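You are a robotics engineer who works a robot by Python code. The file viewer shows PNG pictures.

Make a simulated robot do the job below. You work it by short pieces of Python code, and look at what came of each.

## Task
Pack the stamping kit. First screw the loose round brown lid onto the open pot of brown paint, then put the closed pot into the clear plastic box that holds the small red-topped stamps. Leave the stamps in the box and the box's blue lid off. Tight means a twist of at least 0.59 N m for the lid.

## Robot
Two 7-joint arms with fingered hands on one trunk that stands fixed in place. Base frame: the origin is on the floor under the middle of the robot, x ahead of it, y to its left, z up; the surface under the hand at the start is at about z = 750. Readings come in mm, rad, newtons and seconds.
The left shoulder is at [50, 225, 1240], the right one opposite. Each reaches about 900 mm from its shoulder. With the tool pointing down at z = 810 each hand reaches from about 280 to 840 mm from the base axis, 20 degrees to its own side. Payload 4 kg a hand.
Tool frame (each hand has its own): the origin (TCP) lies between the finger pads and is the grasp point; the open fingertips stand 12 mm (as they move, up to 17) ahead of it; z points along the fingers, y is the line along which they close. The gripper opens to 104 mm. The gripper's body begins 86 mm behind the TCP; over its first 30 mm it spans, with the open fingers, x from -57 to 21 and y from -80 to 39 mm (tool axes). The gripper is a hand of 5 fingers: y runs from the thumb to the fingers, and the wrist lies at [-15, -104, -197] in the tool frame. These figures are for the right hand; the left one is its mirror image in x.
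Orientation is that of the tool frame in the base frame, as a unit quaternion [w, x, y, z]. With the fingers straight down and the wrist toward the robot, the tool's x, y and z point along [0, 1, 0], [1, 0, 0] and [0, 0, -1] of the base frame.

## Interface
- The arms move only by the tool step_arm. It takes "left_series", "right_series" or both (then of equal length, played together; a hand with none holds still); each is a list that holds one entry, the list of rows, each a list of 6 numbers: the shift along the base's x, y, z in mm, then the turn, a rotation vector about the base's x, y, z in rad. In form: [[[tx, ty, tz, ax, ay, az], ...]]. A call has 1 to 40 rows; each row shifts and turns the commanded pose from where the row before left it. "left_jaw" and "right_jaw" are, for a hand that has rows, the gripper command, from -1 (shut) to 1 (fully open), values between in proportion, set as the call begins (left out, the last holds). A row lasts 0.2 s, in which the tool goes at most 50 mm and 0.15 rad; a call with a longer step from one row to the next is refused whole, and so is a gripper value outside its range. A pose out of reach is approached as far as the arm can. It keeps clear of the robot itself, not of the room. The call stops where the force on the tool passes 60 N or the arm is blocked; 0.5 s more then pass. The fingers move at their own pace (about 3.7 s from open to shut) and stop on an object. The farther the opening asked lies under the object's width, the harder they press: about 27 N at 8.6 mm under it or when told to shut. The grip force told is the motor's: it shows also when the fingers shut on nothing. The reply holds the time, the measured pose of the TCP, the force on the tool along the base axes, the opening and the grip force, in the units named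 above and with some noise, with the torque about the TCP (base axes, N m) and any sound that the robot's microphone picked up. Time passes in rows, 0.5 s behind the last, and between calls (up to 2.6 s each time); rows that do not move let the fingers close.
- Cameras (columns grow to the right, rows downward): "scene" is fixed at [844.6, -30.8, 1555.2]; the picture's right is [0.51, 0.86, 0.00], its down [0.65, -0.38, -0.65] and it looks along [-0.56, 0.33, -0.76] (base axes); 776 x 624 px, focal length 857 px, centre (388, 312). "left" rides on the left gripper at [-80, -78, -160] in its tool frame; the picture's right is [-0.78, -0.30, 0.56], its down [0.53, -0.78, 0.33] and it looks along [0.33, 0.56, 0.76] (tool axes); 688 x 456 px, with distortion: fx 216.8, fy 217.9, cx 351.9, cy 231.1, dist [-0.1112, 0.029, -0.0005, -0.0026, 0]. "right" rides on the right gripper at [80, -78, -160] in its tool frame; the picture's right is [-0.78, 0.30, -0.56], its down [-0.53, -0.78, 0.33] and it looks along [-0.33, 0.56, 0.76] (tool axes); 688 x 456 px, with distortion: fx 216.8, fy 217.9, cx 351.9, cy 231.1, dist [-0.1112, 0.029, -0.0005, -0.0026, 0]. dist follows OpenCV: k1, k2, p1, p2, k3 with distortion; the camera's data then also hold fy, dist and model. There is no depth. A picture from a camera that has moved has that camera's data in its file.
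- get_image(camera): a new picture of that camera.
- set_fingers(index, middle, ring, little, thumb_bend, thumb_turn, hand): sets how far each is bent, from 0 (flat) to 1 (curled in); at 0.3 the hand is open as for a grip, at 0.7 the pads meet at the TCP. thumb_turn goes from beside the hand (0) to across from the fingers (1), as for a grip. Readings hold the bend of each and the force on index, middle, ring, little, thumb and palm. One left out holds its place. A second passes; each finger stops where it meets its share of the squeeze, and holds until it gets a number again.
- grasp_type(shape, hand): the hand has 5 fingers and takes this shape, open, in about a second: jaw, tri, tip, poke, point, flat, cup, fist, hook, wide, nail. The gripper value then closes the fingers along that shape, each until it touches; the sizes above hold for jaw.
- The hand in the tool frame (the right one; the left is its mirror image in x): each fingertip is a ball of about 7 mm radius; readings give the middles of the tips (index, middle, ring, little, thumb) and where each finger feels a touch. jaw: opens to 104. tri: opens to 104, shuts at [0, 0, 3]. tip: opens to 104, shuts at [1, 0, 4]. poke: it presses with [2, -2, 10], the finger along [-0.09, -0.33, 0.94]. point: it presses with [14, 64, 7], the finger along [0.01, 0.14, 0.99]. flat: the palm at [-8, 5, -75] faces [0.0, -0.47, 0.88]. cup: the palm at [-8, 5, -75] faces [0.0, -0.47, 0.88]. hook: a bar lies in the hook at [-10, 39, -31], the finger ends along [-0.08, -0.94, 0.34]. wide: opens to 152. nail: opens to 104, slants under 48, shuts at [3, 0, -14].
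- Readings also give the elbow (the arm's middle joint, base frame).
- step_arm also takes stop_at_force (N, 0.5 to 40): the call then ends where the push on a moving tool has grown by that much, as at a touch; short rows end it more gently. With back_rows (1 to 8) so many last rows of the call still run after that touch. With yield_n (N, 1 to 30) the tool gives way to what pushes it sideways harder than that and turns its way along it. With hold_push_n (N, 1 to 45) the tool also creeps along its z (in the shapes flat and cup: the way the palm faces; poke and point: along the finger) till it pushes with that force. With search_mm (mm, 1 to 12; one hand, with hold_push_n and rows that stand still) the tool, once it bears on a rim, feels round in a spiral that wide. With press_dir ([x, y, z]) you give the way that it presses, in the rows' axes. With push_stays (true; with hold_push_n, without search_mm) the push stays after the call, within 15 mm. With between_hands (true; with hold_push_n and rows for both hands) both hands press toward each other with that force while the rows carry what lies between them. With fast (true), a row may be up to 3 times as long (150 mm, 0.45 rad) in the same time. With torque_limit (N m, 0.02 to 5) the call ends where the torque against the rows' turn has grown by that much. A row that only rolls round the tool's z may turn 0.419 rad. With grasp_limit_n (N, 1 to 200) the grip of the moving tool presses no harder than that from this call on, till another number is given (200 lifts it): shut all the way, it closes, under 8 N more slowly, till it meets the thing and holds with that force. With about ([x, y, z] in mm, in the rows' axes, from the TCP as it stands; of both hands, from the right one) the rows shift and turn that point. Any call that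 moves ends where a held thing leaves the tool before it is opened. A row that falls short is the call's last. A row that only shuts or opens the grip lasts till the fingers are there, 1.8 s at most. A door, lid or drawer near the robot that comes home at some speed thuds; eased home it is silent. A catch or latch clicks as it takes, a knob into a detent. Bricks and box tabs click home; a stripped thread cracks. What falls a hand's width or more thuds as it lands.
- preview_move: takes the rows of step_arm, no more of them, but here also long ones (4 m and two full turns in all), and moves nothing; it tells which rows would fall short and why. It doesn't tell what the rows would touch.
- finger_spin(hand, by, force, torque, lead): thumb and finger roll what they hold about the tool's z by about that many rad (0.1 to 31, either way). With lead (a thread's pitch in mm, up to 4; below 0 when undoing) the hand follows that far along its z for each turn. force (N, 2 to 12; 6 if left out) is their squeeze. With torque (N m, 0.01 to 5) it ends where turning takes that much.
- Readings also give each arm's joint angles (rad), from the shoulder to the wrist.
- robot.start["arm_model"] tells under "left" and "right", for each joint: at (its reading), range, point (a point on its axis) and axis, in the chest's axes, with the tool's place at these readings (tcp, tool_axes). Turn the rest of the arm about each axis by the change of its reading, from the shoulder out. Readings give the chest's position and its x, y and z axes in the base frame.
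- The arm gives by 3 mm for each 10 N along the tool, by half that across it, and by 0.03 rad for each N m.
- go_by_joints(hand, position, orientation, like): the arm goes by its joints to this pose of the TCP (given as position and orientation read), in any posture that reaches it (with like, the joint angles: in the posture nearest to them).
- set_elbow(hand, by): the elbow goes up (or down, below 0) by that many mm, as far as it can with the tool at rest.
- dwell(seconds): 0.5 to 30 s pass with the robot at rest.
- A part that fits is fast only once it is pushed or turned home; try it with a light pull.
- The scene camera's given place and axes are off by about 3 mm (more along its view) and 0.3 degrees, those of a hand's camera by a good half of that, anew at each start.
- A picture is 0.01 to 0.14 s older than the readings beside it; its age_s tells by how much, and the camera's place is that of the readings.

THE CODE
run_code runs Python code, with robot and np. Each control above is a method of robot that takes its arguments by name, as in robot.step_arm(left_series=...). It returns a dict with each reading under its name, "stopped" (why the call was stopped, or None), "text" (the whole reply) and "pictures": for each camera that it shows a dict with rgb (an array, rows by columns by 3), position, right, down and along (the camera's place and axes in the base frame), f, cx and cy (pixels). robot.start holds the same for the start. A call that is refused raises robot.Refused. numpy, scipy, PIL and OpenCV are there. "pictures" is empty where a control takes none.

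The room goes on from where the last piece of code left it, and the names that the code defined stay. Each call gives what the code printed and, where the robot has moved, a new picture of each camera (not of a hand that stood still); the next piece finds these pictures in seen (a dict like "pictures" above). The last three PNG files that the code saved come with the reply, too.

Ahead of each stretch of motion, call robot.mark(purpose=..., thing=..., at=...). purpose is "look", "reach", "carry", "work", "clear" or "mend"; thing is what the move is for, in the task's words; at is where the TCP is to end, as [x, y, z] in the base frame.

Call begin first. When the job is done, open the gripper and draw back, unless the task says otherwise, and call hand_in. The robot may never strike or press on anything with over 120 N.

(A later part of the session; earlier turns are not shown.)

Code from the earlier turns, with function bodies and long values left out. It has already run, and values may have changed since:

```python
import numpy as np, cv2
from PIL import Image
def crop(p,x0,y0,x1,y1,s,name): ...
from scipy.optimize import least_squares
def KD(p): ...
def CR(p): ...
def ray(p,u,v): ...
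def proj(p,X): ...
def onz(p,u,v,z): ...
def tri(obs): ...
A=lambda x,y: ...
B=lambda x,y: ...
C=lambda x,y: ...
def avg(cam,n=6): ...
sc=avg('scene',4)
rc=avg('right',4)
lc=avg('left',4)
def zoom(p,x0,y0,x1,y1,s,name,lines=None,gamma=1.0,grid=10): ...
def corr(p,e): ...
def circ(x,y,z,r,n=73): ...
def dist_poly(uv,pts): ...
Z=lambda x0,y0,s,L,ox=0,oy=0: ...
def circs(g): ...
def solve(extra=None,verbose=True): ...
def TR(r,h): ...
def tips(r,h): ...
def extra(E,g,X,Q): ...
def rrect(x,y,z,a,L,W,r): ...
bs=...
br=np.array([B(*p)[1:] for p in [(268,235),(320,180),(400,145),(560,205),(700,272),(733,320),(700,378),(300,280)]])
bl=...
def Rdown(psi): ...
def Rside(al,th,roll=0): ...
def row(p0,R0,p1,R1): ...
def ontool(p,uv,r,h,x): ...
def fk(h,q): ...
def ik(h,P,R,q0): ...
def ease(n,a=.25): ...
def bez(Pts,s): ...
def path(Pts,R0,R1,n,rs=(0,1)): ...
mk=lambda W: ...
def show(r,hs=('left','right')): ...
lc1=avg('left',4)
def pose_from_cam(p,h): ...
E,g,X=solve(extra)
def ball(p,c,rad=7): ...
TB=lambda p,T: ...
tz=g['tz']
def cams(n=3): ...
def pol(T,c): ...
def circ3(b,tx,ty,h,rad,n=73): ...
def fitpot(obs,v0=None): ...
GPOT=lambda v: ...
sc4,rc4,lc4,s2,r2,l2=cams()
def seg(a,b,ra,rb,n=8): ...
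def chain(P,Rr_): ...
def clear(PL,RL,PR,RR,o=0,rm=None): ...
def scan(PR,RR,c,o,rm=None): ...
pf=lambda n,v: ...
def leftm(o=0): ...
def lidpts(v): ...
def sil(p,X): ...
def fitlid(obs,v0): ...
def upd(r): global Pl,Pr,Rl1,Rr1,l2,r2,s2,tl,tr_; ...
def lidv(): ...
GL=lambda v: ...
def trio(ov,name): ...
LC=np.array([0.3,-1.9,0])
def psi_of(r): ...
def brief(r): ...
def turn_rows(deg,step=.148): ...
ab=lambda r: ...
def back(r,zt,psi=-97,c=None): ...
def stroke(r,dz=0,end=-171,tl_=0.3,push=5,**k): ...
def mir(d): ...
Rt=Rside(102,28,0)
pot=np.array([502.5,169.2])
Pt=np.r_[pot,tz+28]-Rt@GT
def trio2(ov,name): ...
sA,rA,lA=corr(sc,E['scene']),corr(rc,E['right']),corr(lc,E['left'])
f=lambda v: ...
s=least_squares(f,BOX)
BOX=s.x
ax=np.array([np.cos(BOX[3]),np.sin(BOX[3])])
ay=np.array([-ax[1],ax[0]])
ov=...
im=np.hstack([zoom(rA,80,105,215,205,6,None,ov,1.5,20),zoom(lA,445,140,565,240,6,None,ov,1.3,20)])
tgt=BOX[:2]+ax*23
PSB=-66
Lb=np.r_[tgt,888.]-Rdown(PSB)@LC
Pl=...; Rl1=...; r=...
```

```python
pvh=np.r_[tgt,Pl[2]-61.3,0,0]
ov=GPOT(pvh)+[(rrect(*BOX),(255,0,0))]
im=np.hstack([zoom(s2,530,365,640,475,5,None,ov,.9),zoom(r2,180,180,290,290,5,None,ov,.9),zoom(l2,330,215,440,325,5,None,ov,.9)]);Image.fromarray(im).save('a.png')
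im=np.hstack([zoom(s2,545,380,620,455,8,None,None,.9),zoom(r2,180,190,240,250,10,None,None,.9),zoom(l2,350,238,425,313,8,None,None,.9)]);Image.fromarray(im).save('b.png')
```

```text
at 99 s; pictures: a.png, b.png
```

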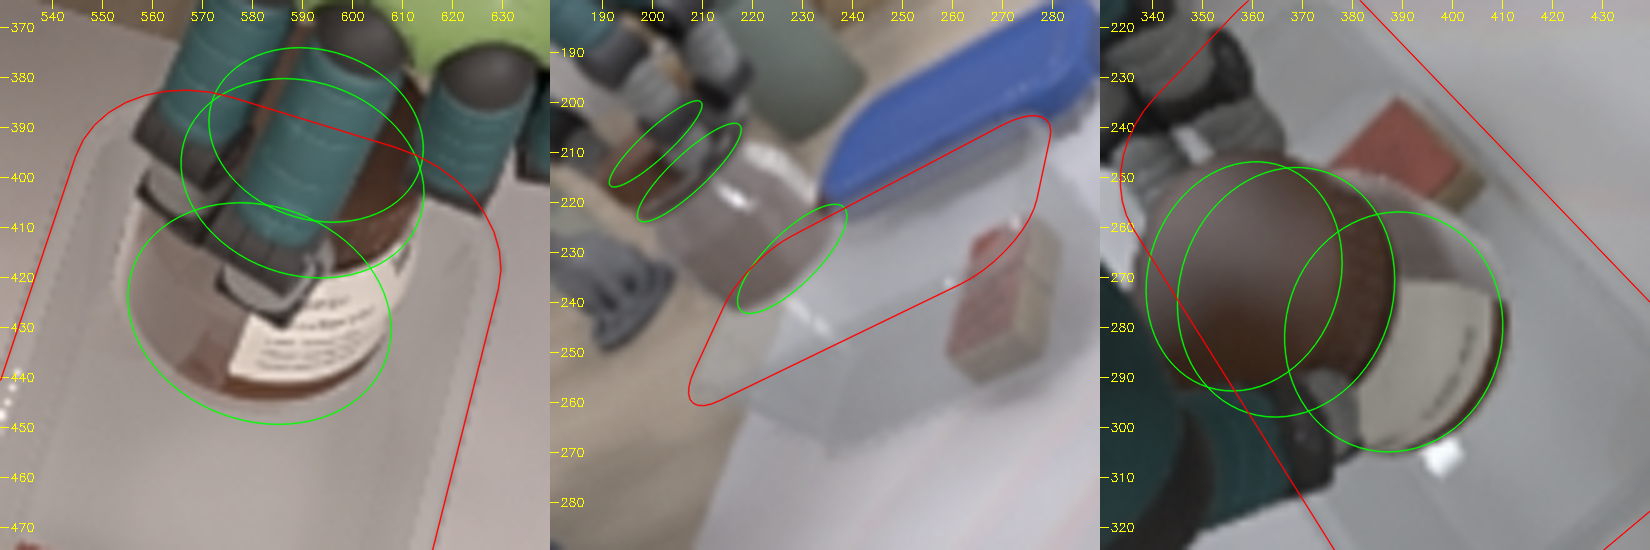

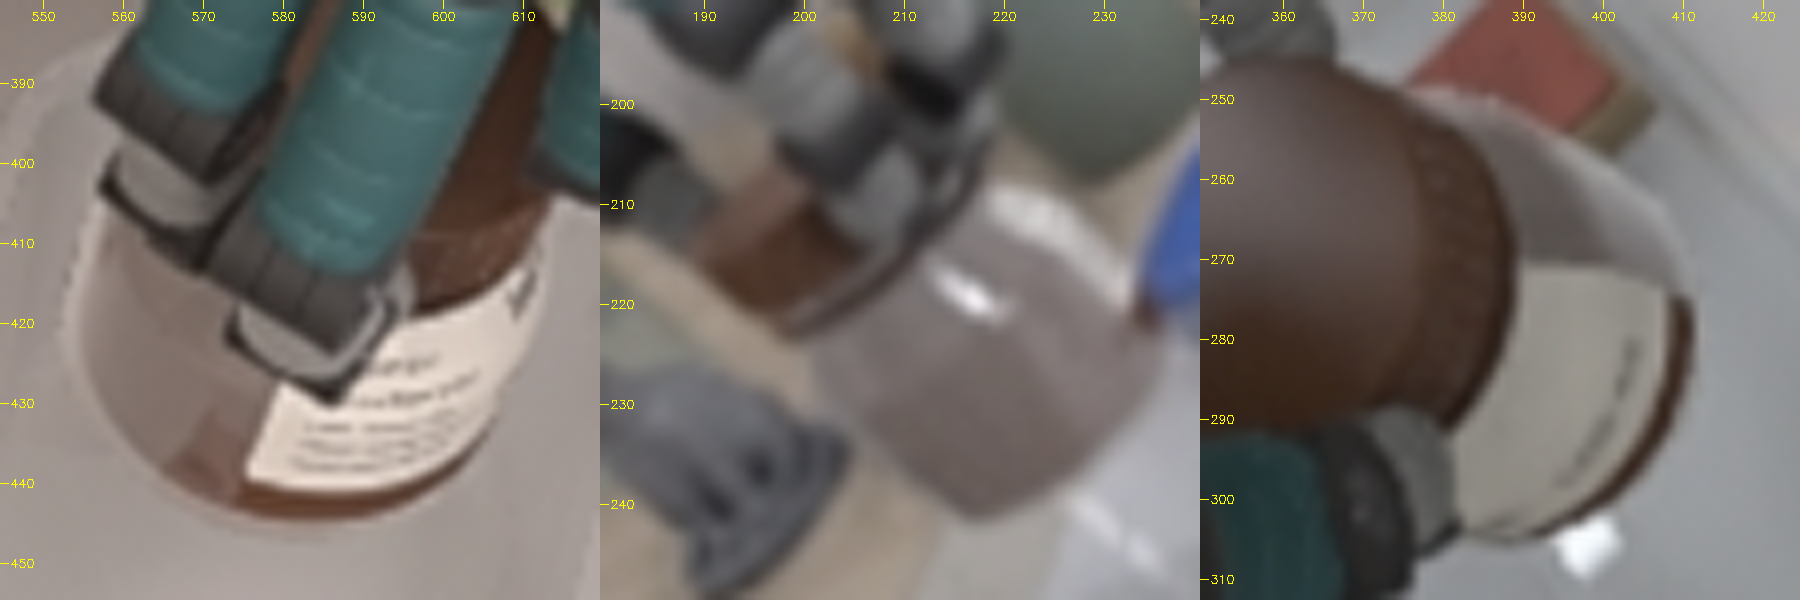

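```python
robot.mark(purpose='carry',thing='closed pot of brown paint',at=[539.5,368.0,817.0])
rows=[[.3,0,-5,0,0,0],[.6,0,-11,0,0,0],[.6,0,-14,0,0,0],[0,0,-13,0,0,0],[0,0,-10,0,0,0],[0,0,-6,0,0,0]]
r=robot.step_arm(left_series=[rows]);brief(r)
if np.linalg.norm(np.array(r['left_contact_force'])-[0,0,-1.3])<3:
    r=robot.step_arm(left_series=[[[0,0,-2,0,0,0]]*9],stop_at_force=3.5);brief(r)
upd(r)
ov=GPOT(np.r_[tgt,tz+2,0,0])+[(rrect(*BOX),(255,0,0))]
im=np.hstack([zoom(s2,505,375,645,550,4,None,ov,.9),zoom(r2,190,165,306,305,5,None,ov,.9),zoom(l2,325,200,465,340,5,None,ov,.9)]);Image.fromarray(im).save('a.png')
```

```text
stop: None | t 100.4 psi -66.1
  left [539.3, 369.4, 825.3] F [-0.3, 0.8, -2.5] T [0.0, 0.03, 0.03] w 28.4 ff [14.3, 18.7, 0.0, 0.0, 29.0, 0.1] tips [[-9.8, 23.3, 3.9], [9.0, 22.0, 4.3], [-3.9, -28.2, 3.4]]
  right [528.5, 64.4, 839.2] F [0.2, 0.4, -0.1] T [-0.03, 0.01, 0.03] w 97.4 ff [0.0, 0.1, 0.1, 0.0, 0.1, 0.0] tips [[-9.1, 58.3, 3.9], [-24.9, -7.1, -55.3], [0.0, -60.9, 1.2]]
stop: stopped in row 6 (left hand): the force on the tool changed by as much as was asked; the commanded pose now lies on the row's line, as far along as the tool got | t 102.2 psi -66.1
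  left [539.9, 366.9, 819.1] F [-0.1, 0.2, -0.5] T [0.0, 0.0, -0.03] w 28.4 ff [14.2, 18.8, 0.0, 0.0, 29.1, 0.0] tips [[-9.8, 23.3, 3.9], [9.0, 22.0, 4.3], [-2.8, -27.8, 2.6]]
  right [528.4, 64.4, 839.2] F [-0.1, 0.3, -0.8] T [-0.01, -0.01, 0.02] w 97.4 ff [0.1, 0.0, 0.0, 0.0, 0.0, 0.1] tips [[-9.1, 58.3, 3.9], [-24.9, -7.1, -55.3], [0.0, -60.9, 1.2]]
scene None
right None
left None
L [540.482 366.468 818.019] [-0.011 -0.002 -1.   ] R [526.719  64.968 840.398]
at 103 s; pictures: scene, left, a.png
```

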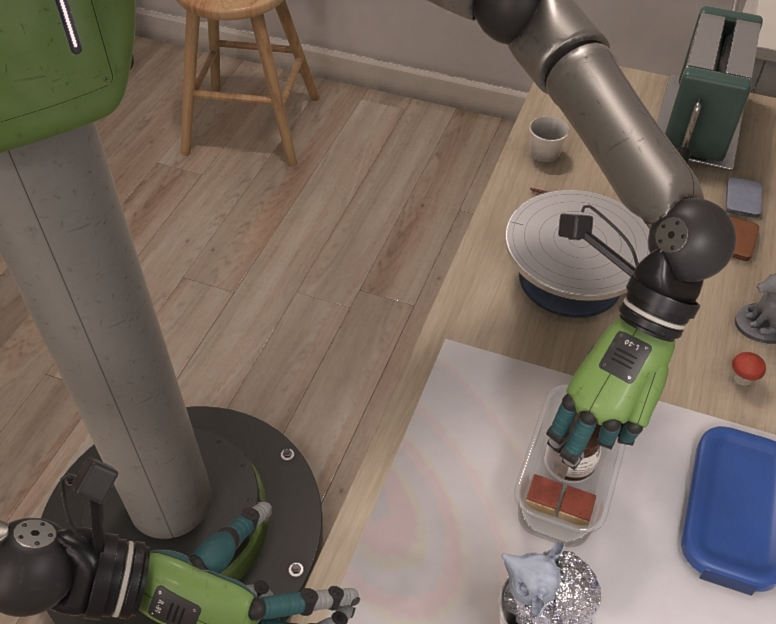

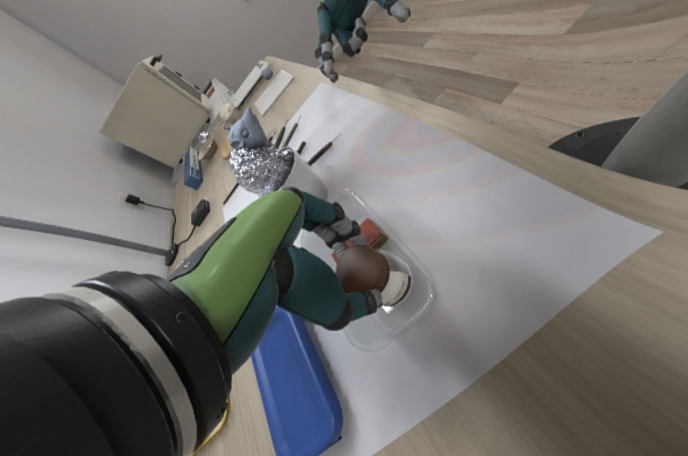

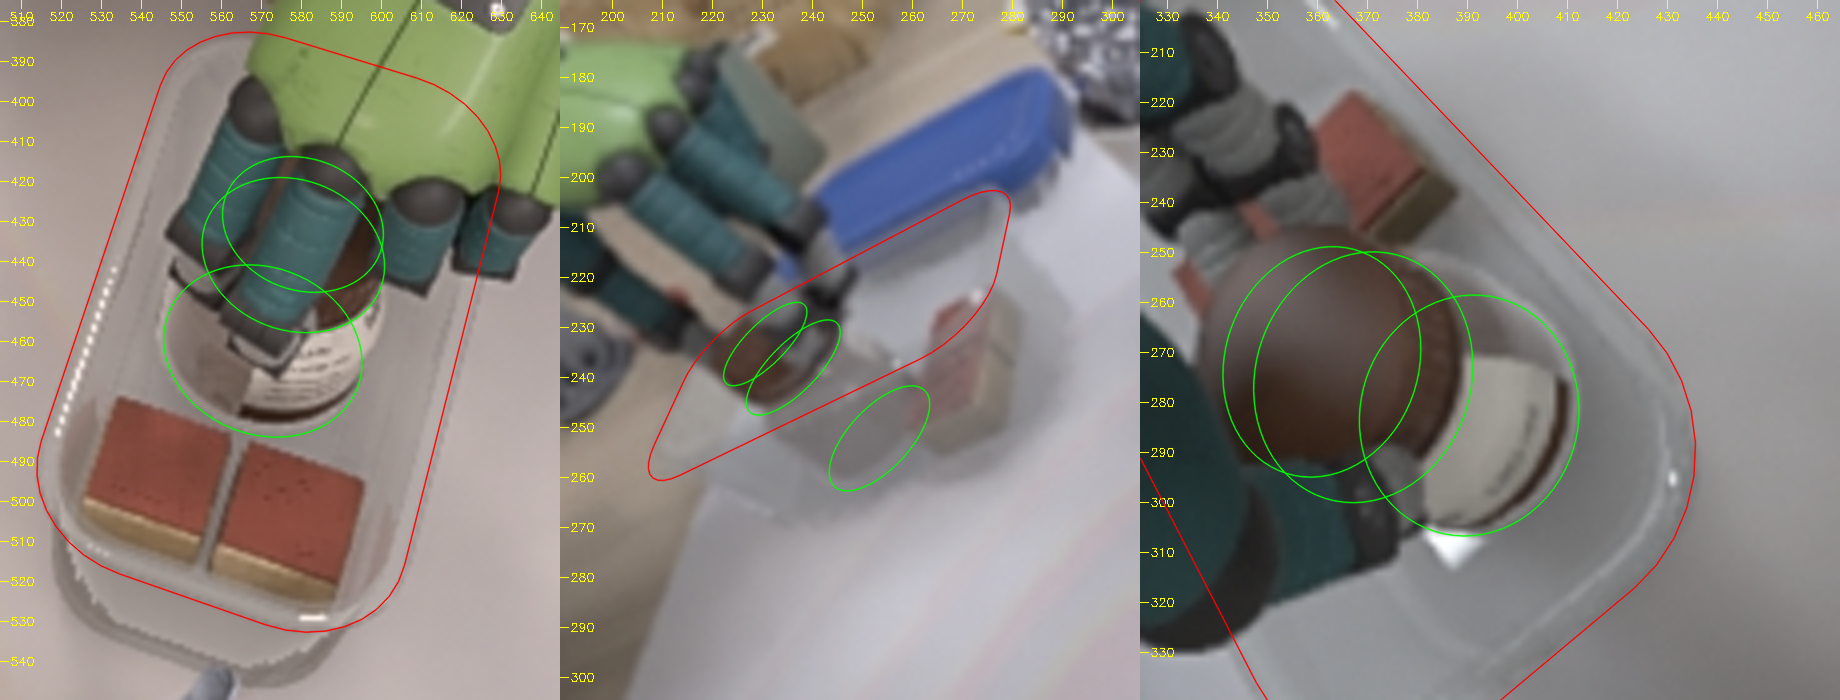

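```python
Le=Pl+[-45,20,150]
robot.mark(purpose='clear',thing='closed pot of brown paint',at=Le.tolist())
r=robot.step_arm(left_series=[[[0]*6]],left_jaw=0.05);brief(r)
if r['left_width']>48 and max(r['left_finger forces'])<1:
    r=robot.step_arm(left_series=[path([Pl,Pl+[0,0,100],Le],Rl1,Rl1,9)],left_jaw=1);brief(r)
    print([l for l in r['text'].split('\n') if not l.startswith(('left_','right_','chest'))])
upd(r)
im=np.hstack([zoom(s2,505,375,645,550,4,None,None,.9),zoom(r2,190,165,306,305,5,None,None,.9),zoom(l2,320,160,460,300,5,None,None,.9)]);Image.fromarray(im).save('a.png')
d=np.abs(s2['rgb'].astype(int)-sc['rgb'].astype(int));Image.fromarray(np.clip(d*4,0,255).astype(np.uint8)).save('b.png')
```

```text
stop: None | t 104.6 psi -66.1
  left [539.8, 366.9, 819.2] F [-0.31, -0.06, 0.01] T [0.01, 0.05, -0.01] w 55.5 ff [0.0, 0.0, 0.0, 0.1, 0.0, 0.0] tips [[-9.5, 34.7, 3.9], [8.9, 34.9, 4.7], [0.4, -35.9, 3.2]]
  right [528.4, 64.4, 839.3] F [-0.12, 0.02, 0.11] T [0.02, -0.01, -0.01] w 97.4 ff [0.0, 0.0, 0.0, 0.0, 0.1, 0.0] tips [[-9.1, 58.3, 3.9], [-24.9, -7.1, -55.3], [0.0, -60.9, 1.2]]
stop: None | t 107.1 psi -66.1
  left [492.2, 388.1, 967.9] F [-0.1, -0.1, 0.6] T [0.04, 0.0, 0.01] w 102.4 ff [0.0, 0.0, 0.1, 0.1, 0.0, 0.0] tips [[-9.0, 58.8, 2.9], [9.0, 60.1, 4.4], [0.0, -60.2, 1.4]]
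  right [528.3, 64.3, 839.2] F [0.5, 0.4, -0.3] T [0.03, 0.04, 0.01] w 97.4 ff [0.1, 0.0, 0.0, 0.1, 0.1, 0.0] tips [[-9.1, 58.3, 3.9], [-24.9, -7.1, -55.3], [0.0, -60.9, 1.2]]
['t: 107.1', "left joints allow a turn about the tool's z of: [2.269, -3.491]"]
scene None
right None
left None
L [492.983 386.489 968.649] [-0.011 -0.    -1.   ] R [526.604  64.97  840.393]
at 108 s; pictures: scene, left, a.png, b.png
```

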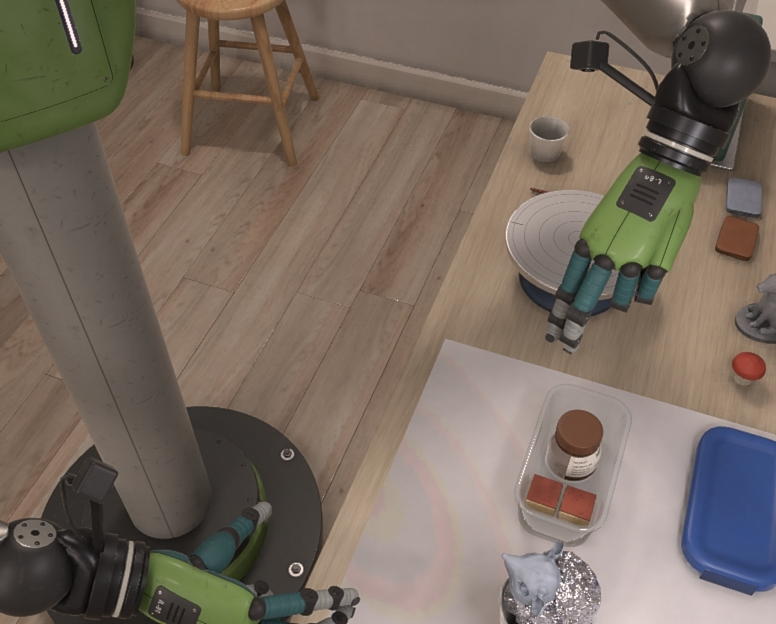

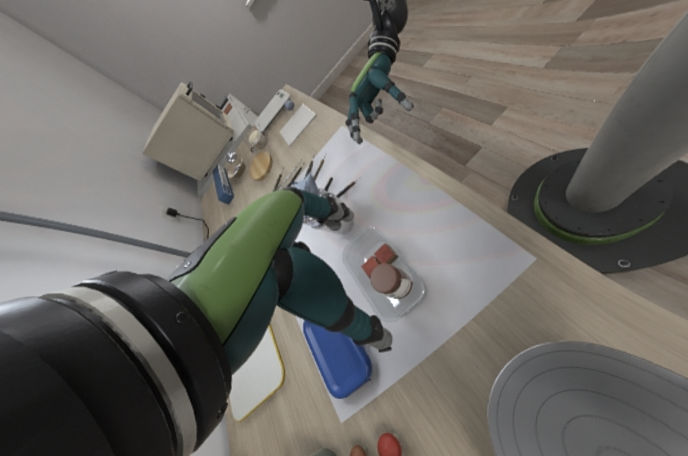

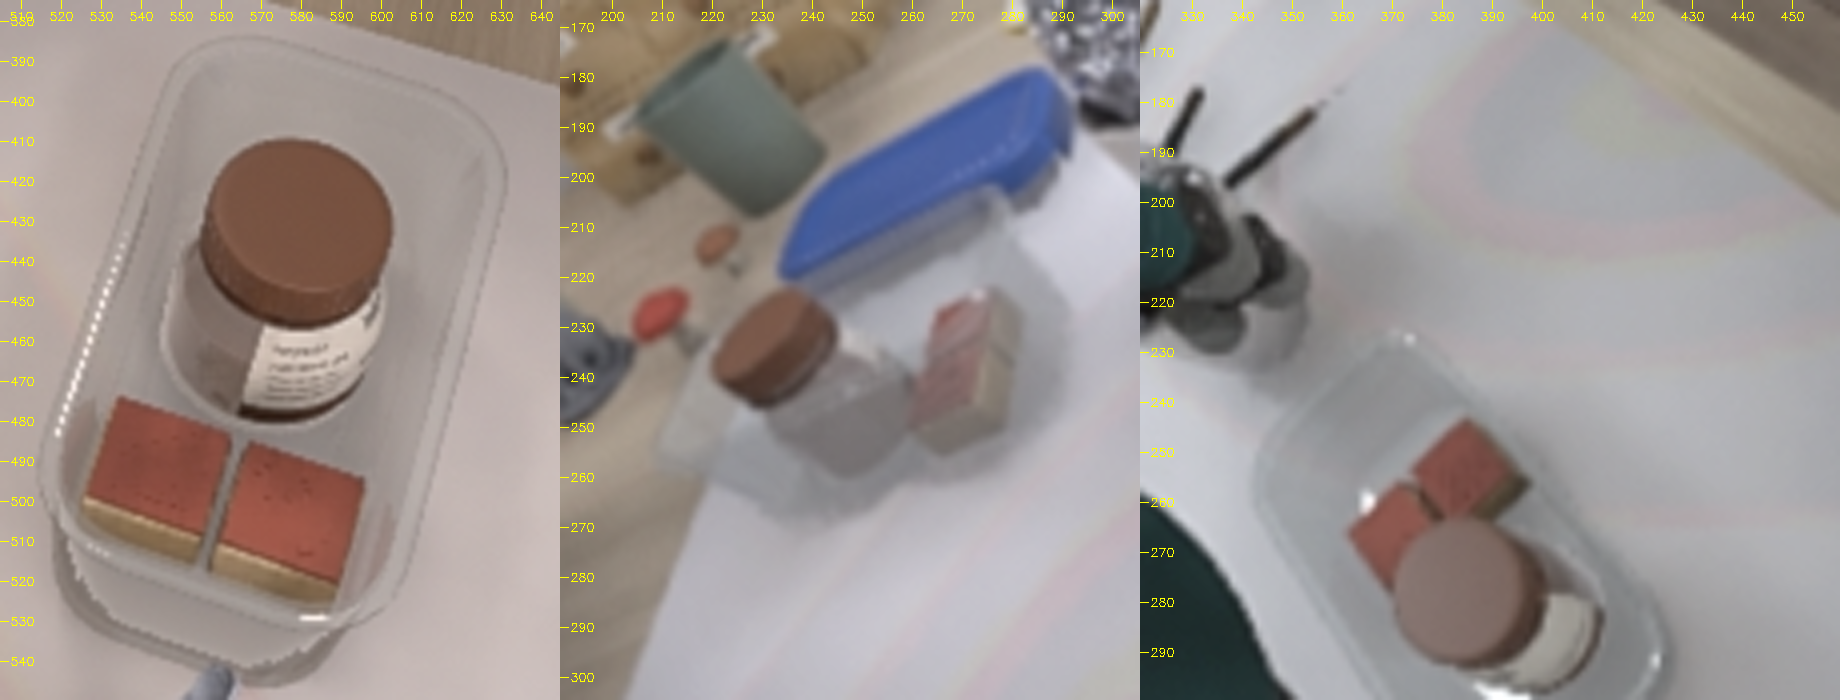

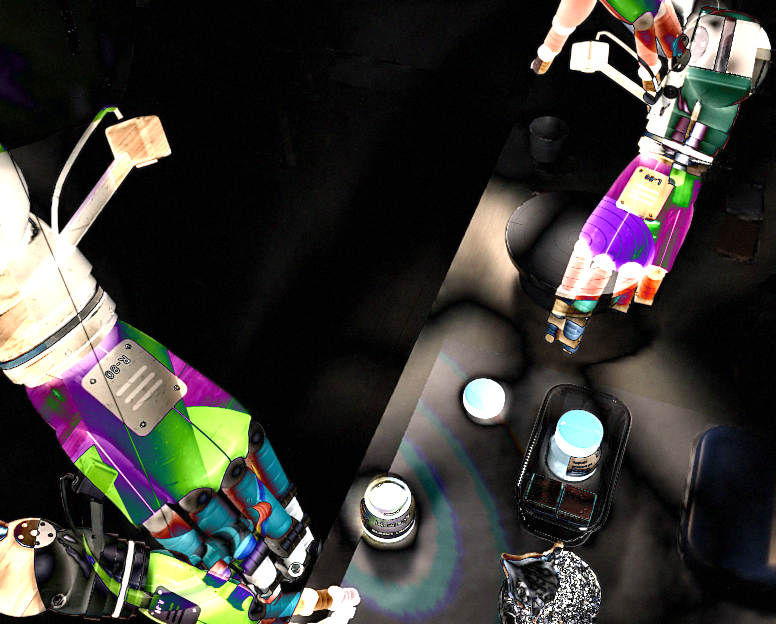

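```python
im=np.hstack([zoom(s2,320,440,500,624,4,None,None,1,20),zoom(corr(sc,E['scene']),320,440,500,624,4,None,None,1,20)]);Image.fromarray(im).save('a.png')
im=np.hstack([zoom(s2,485,530,615,624,6,None,None,1,20),zoom(sc,485,530,615,624,6,None,None,1,20)]);Image.fromarray(im).save('b.png')
zoom(r2,180,130,520,370,4,'c.png',None,1,40)
print(s2['rgb'][560,370:500:10].tolist())
```

```text
[[163, 151, 148], [166, 153, 150], [167, 155, 151], [167, 154, 151], [166, 154, 150], [166, 155, 151], [172, 159, 155], [183, 157, 154], [178, 154, 149], [171, 157, 145], [169, 155, 149], [167, 153, 147], [169, 155, 150]]
at 108 s; pictures: a.png, b.png, c.png
```

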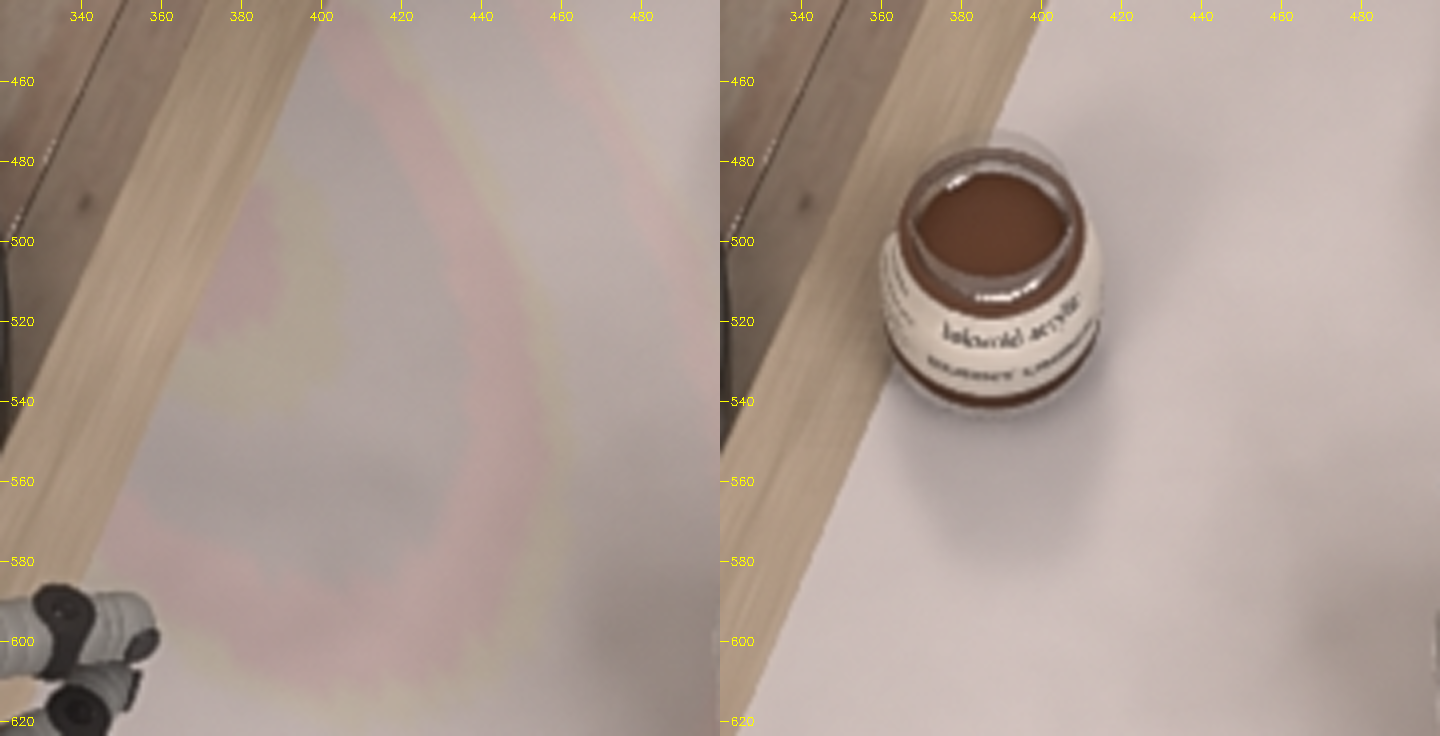

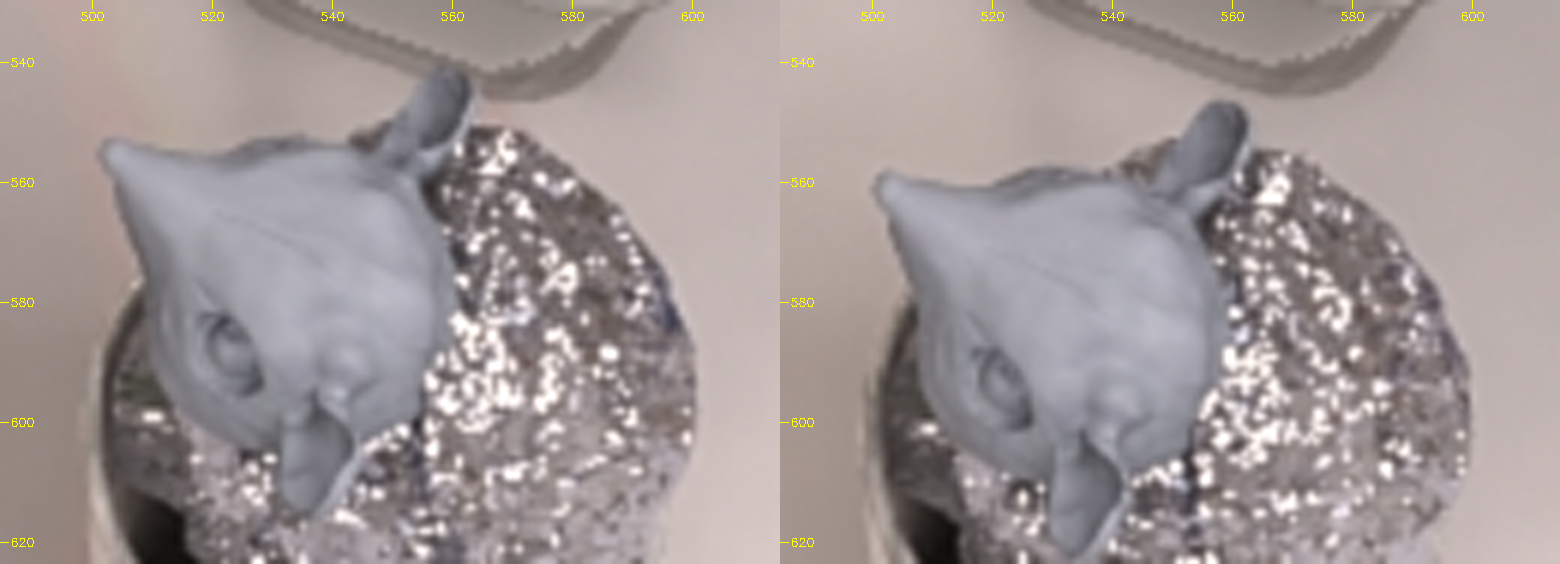

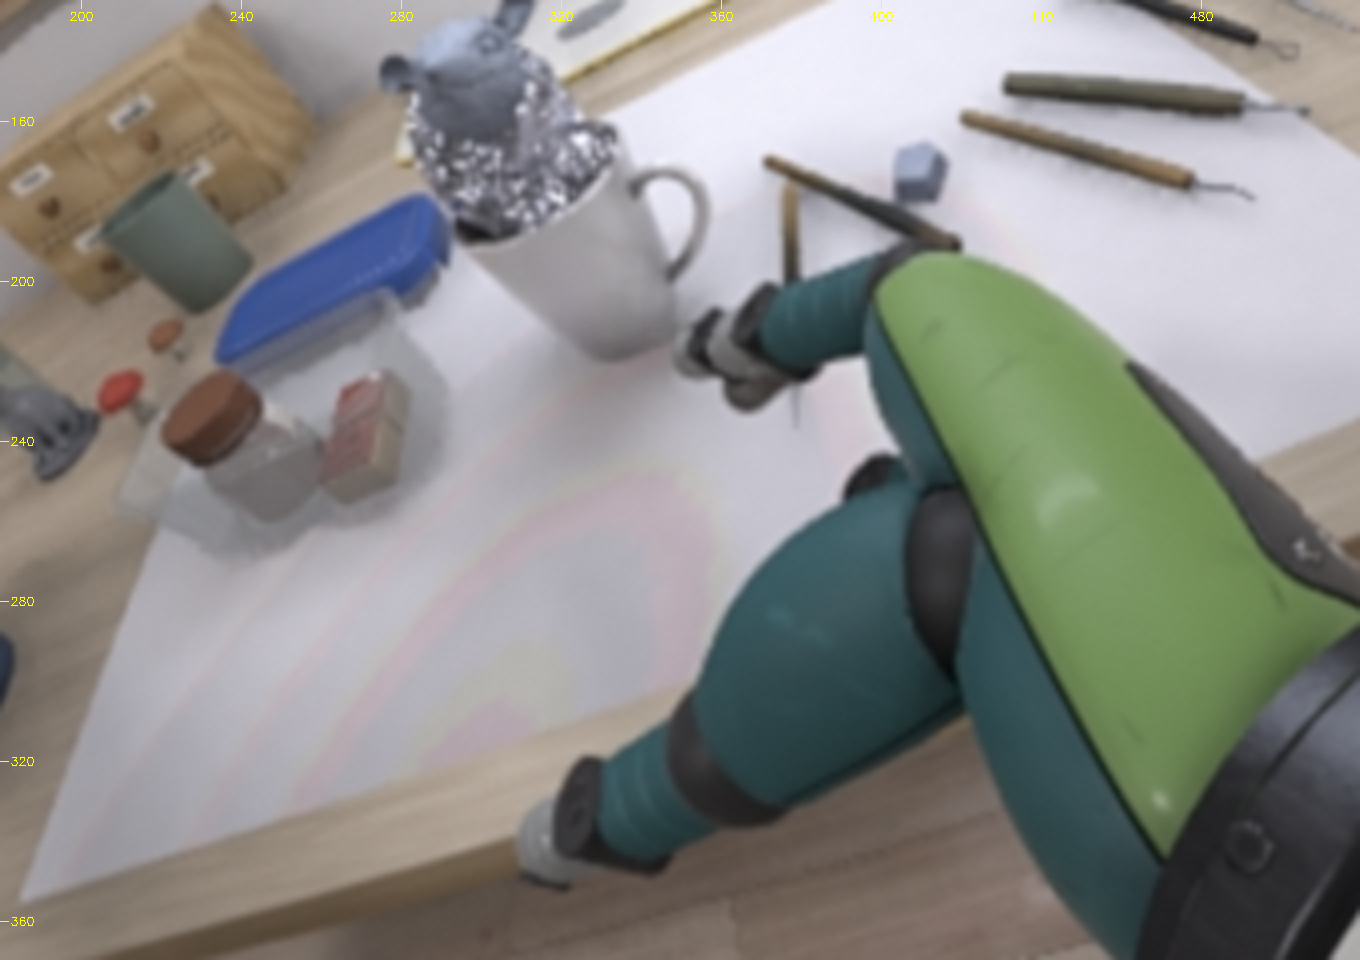

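Request:
hand_in()

```text
Handed in.
```

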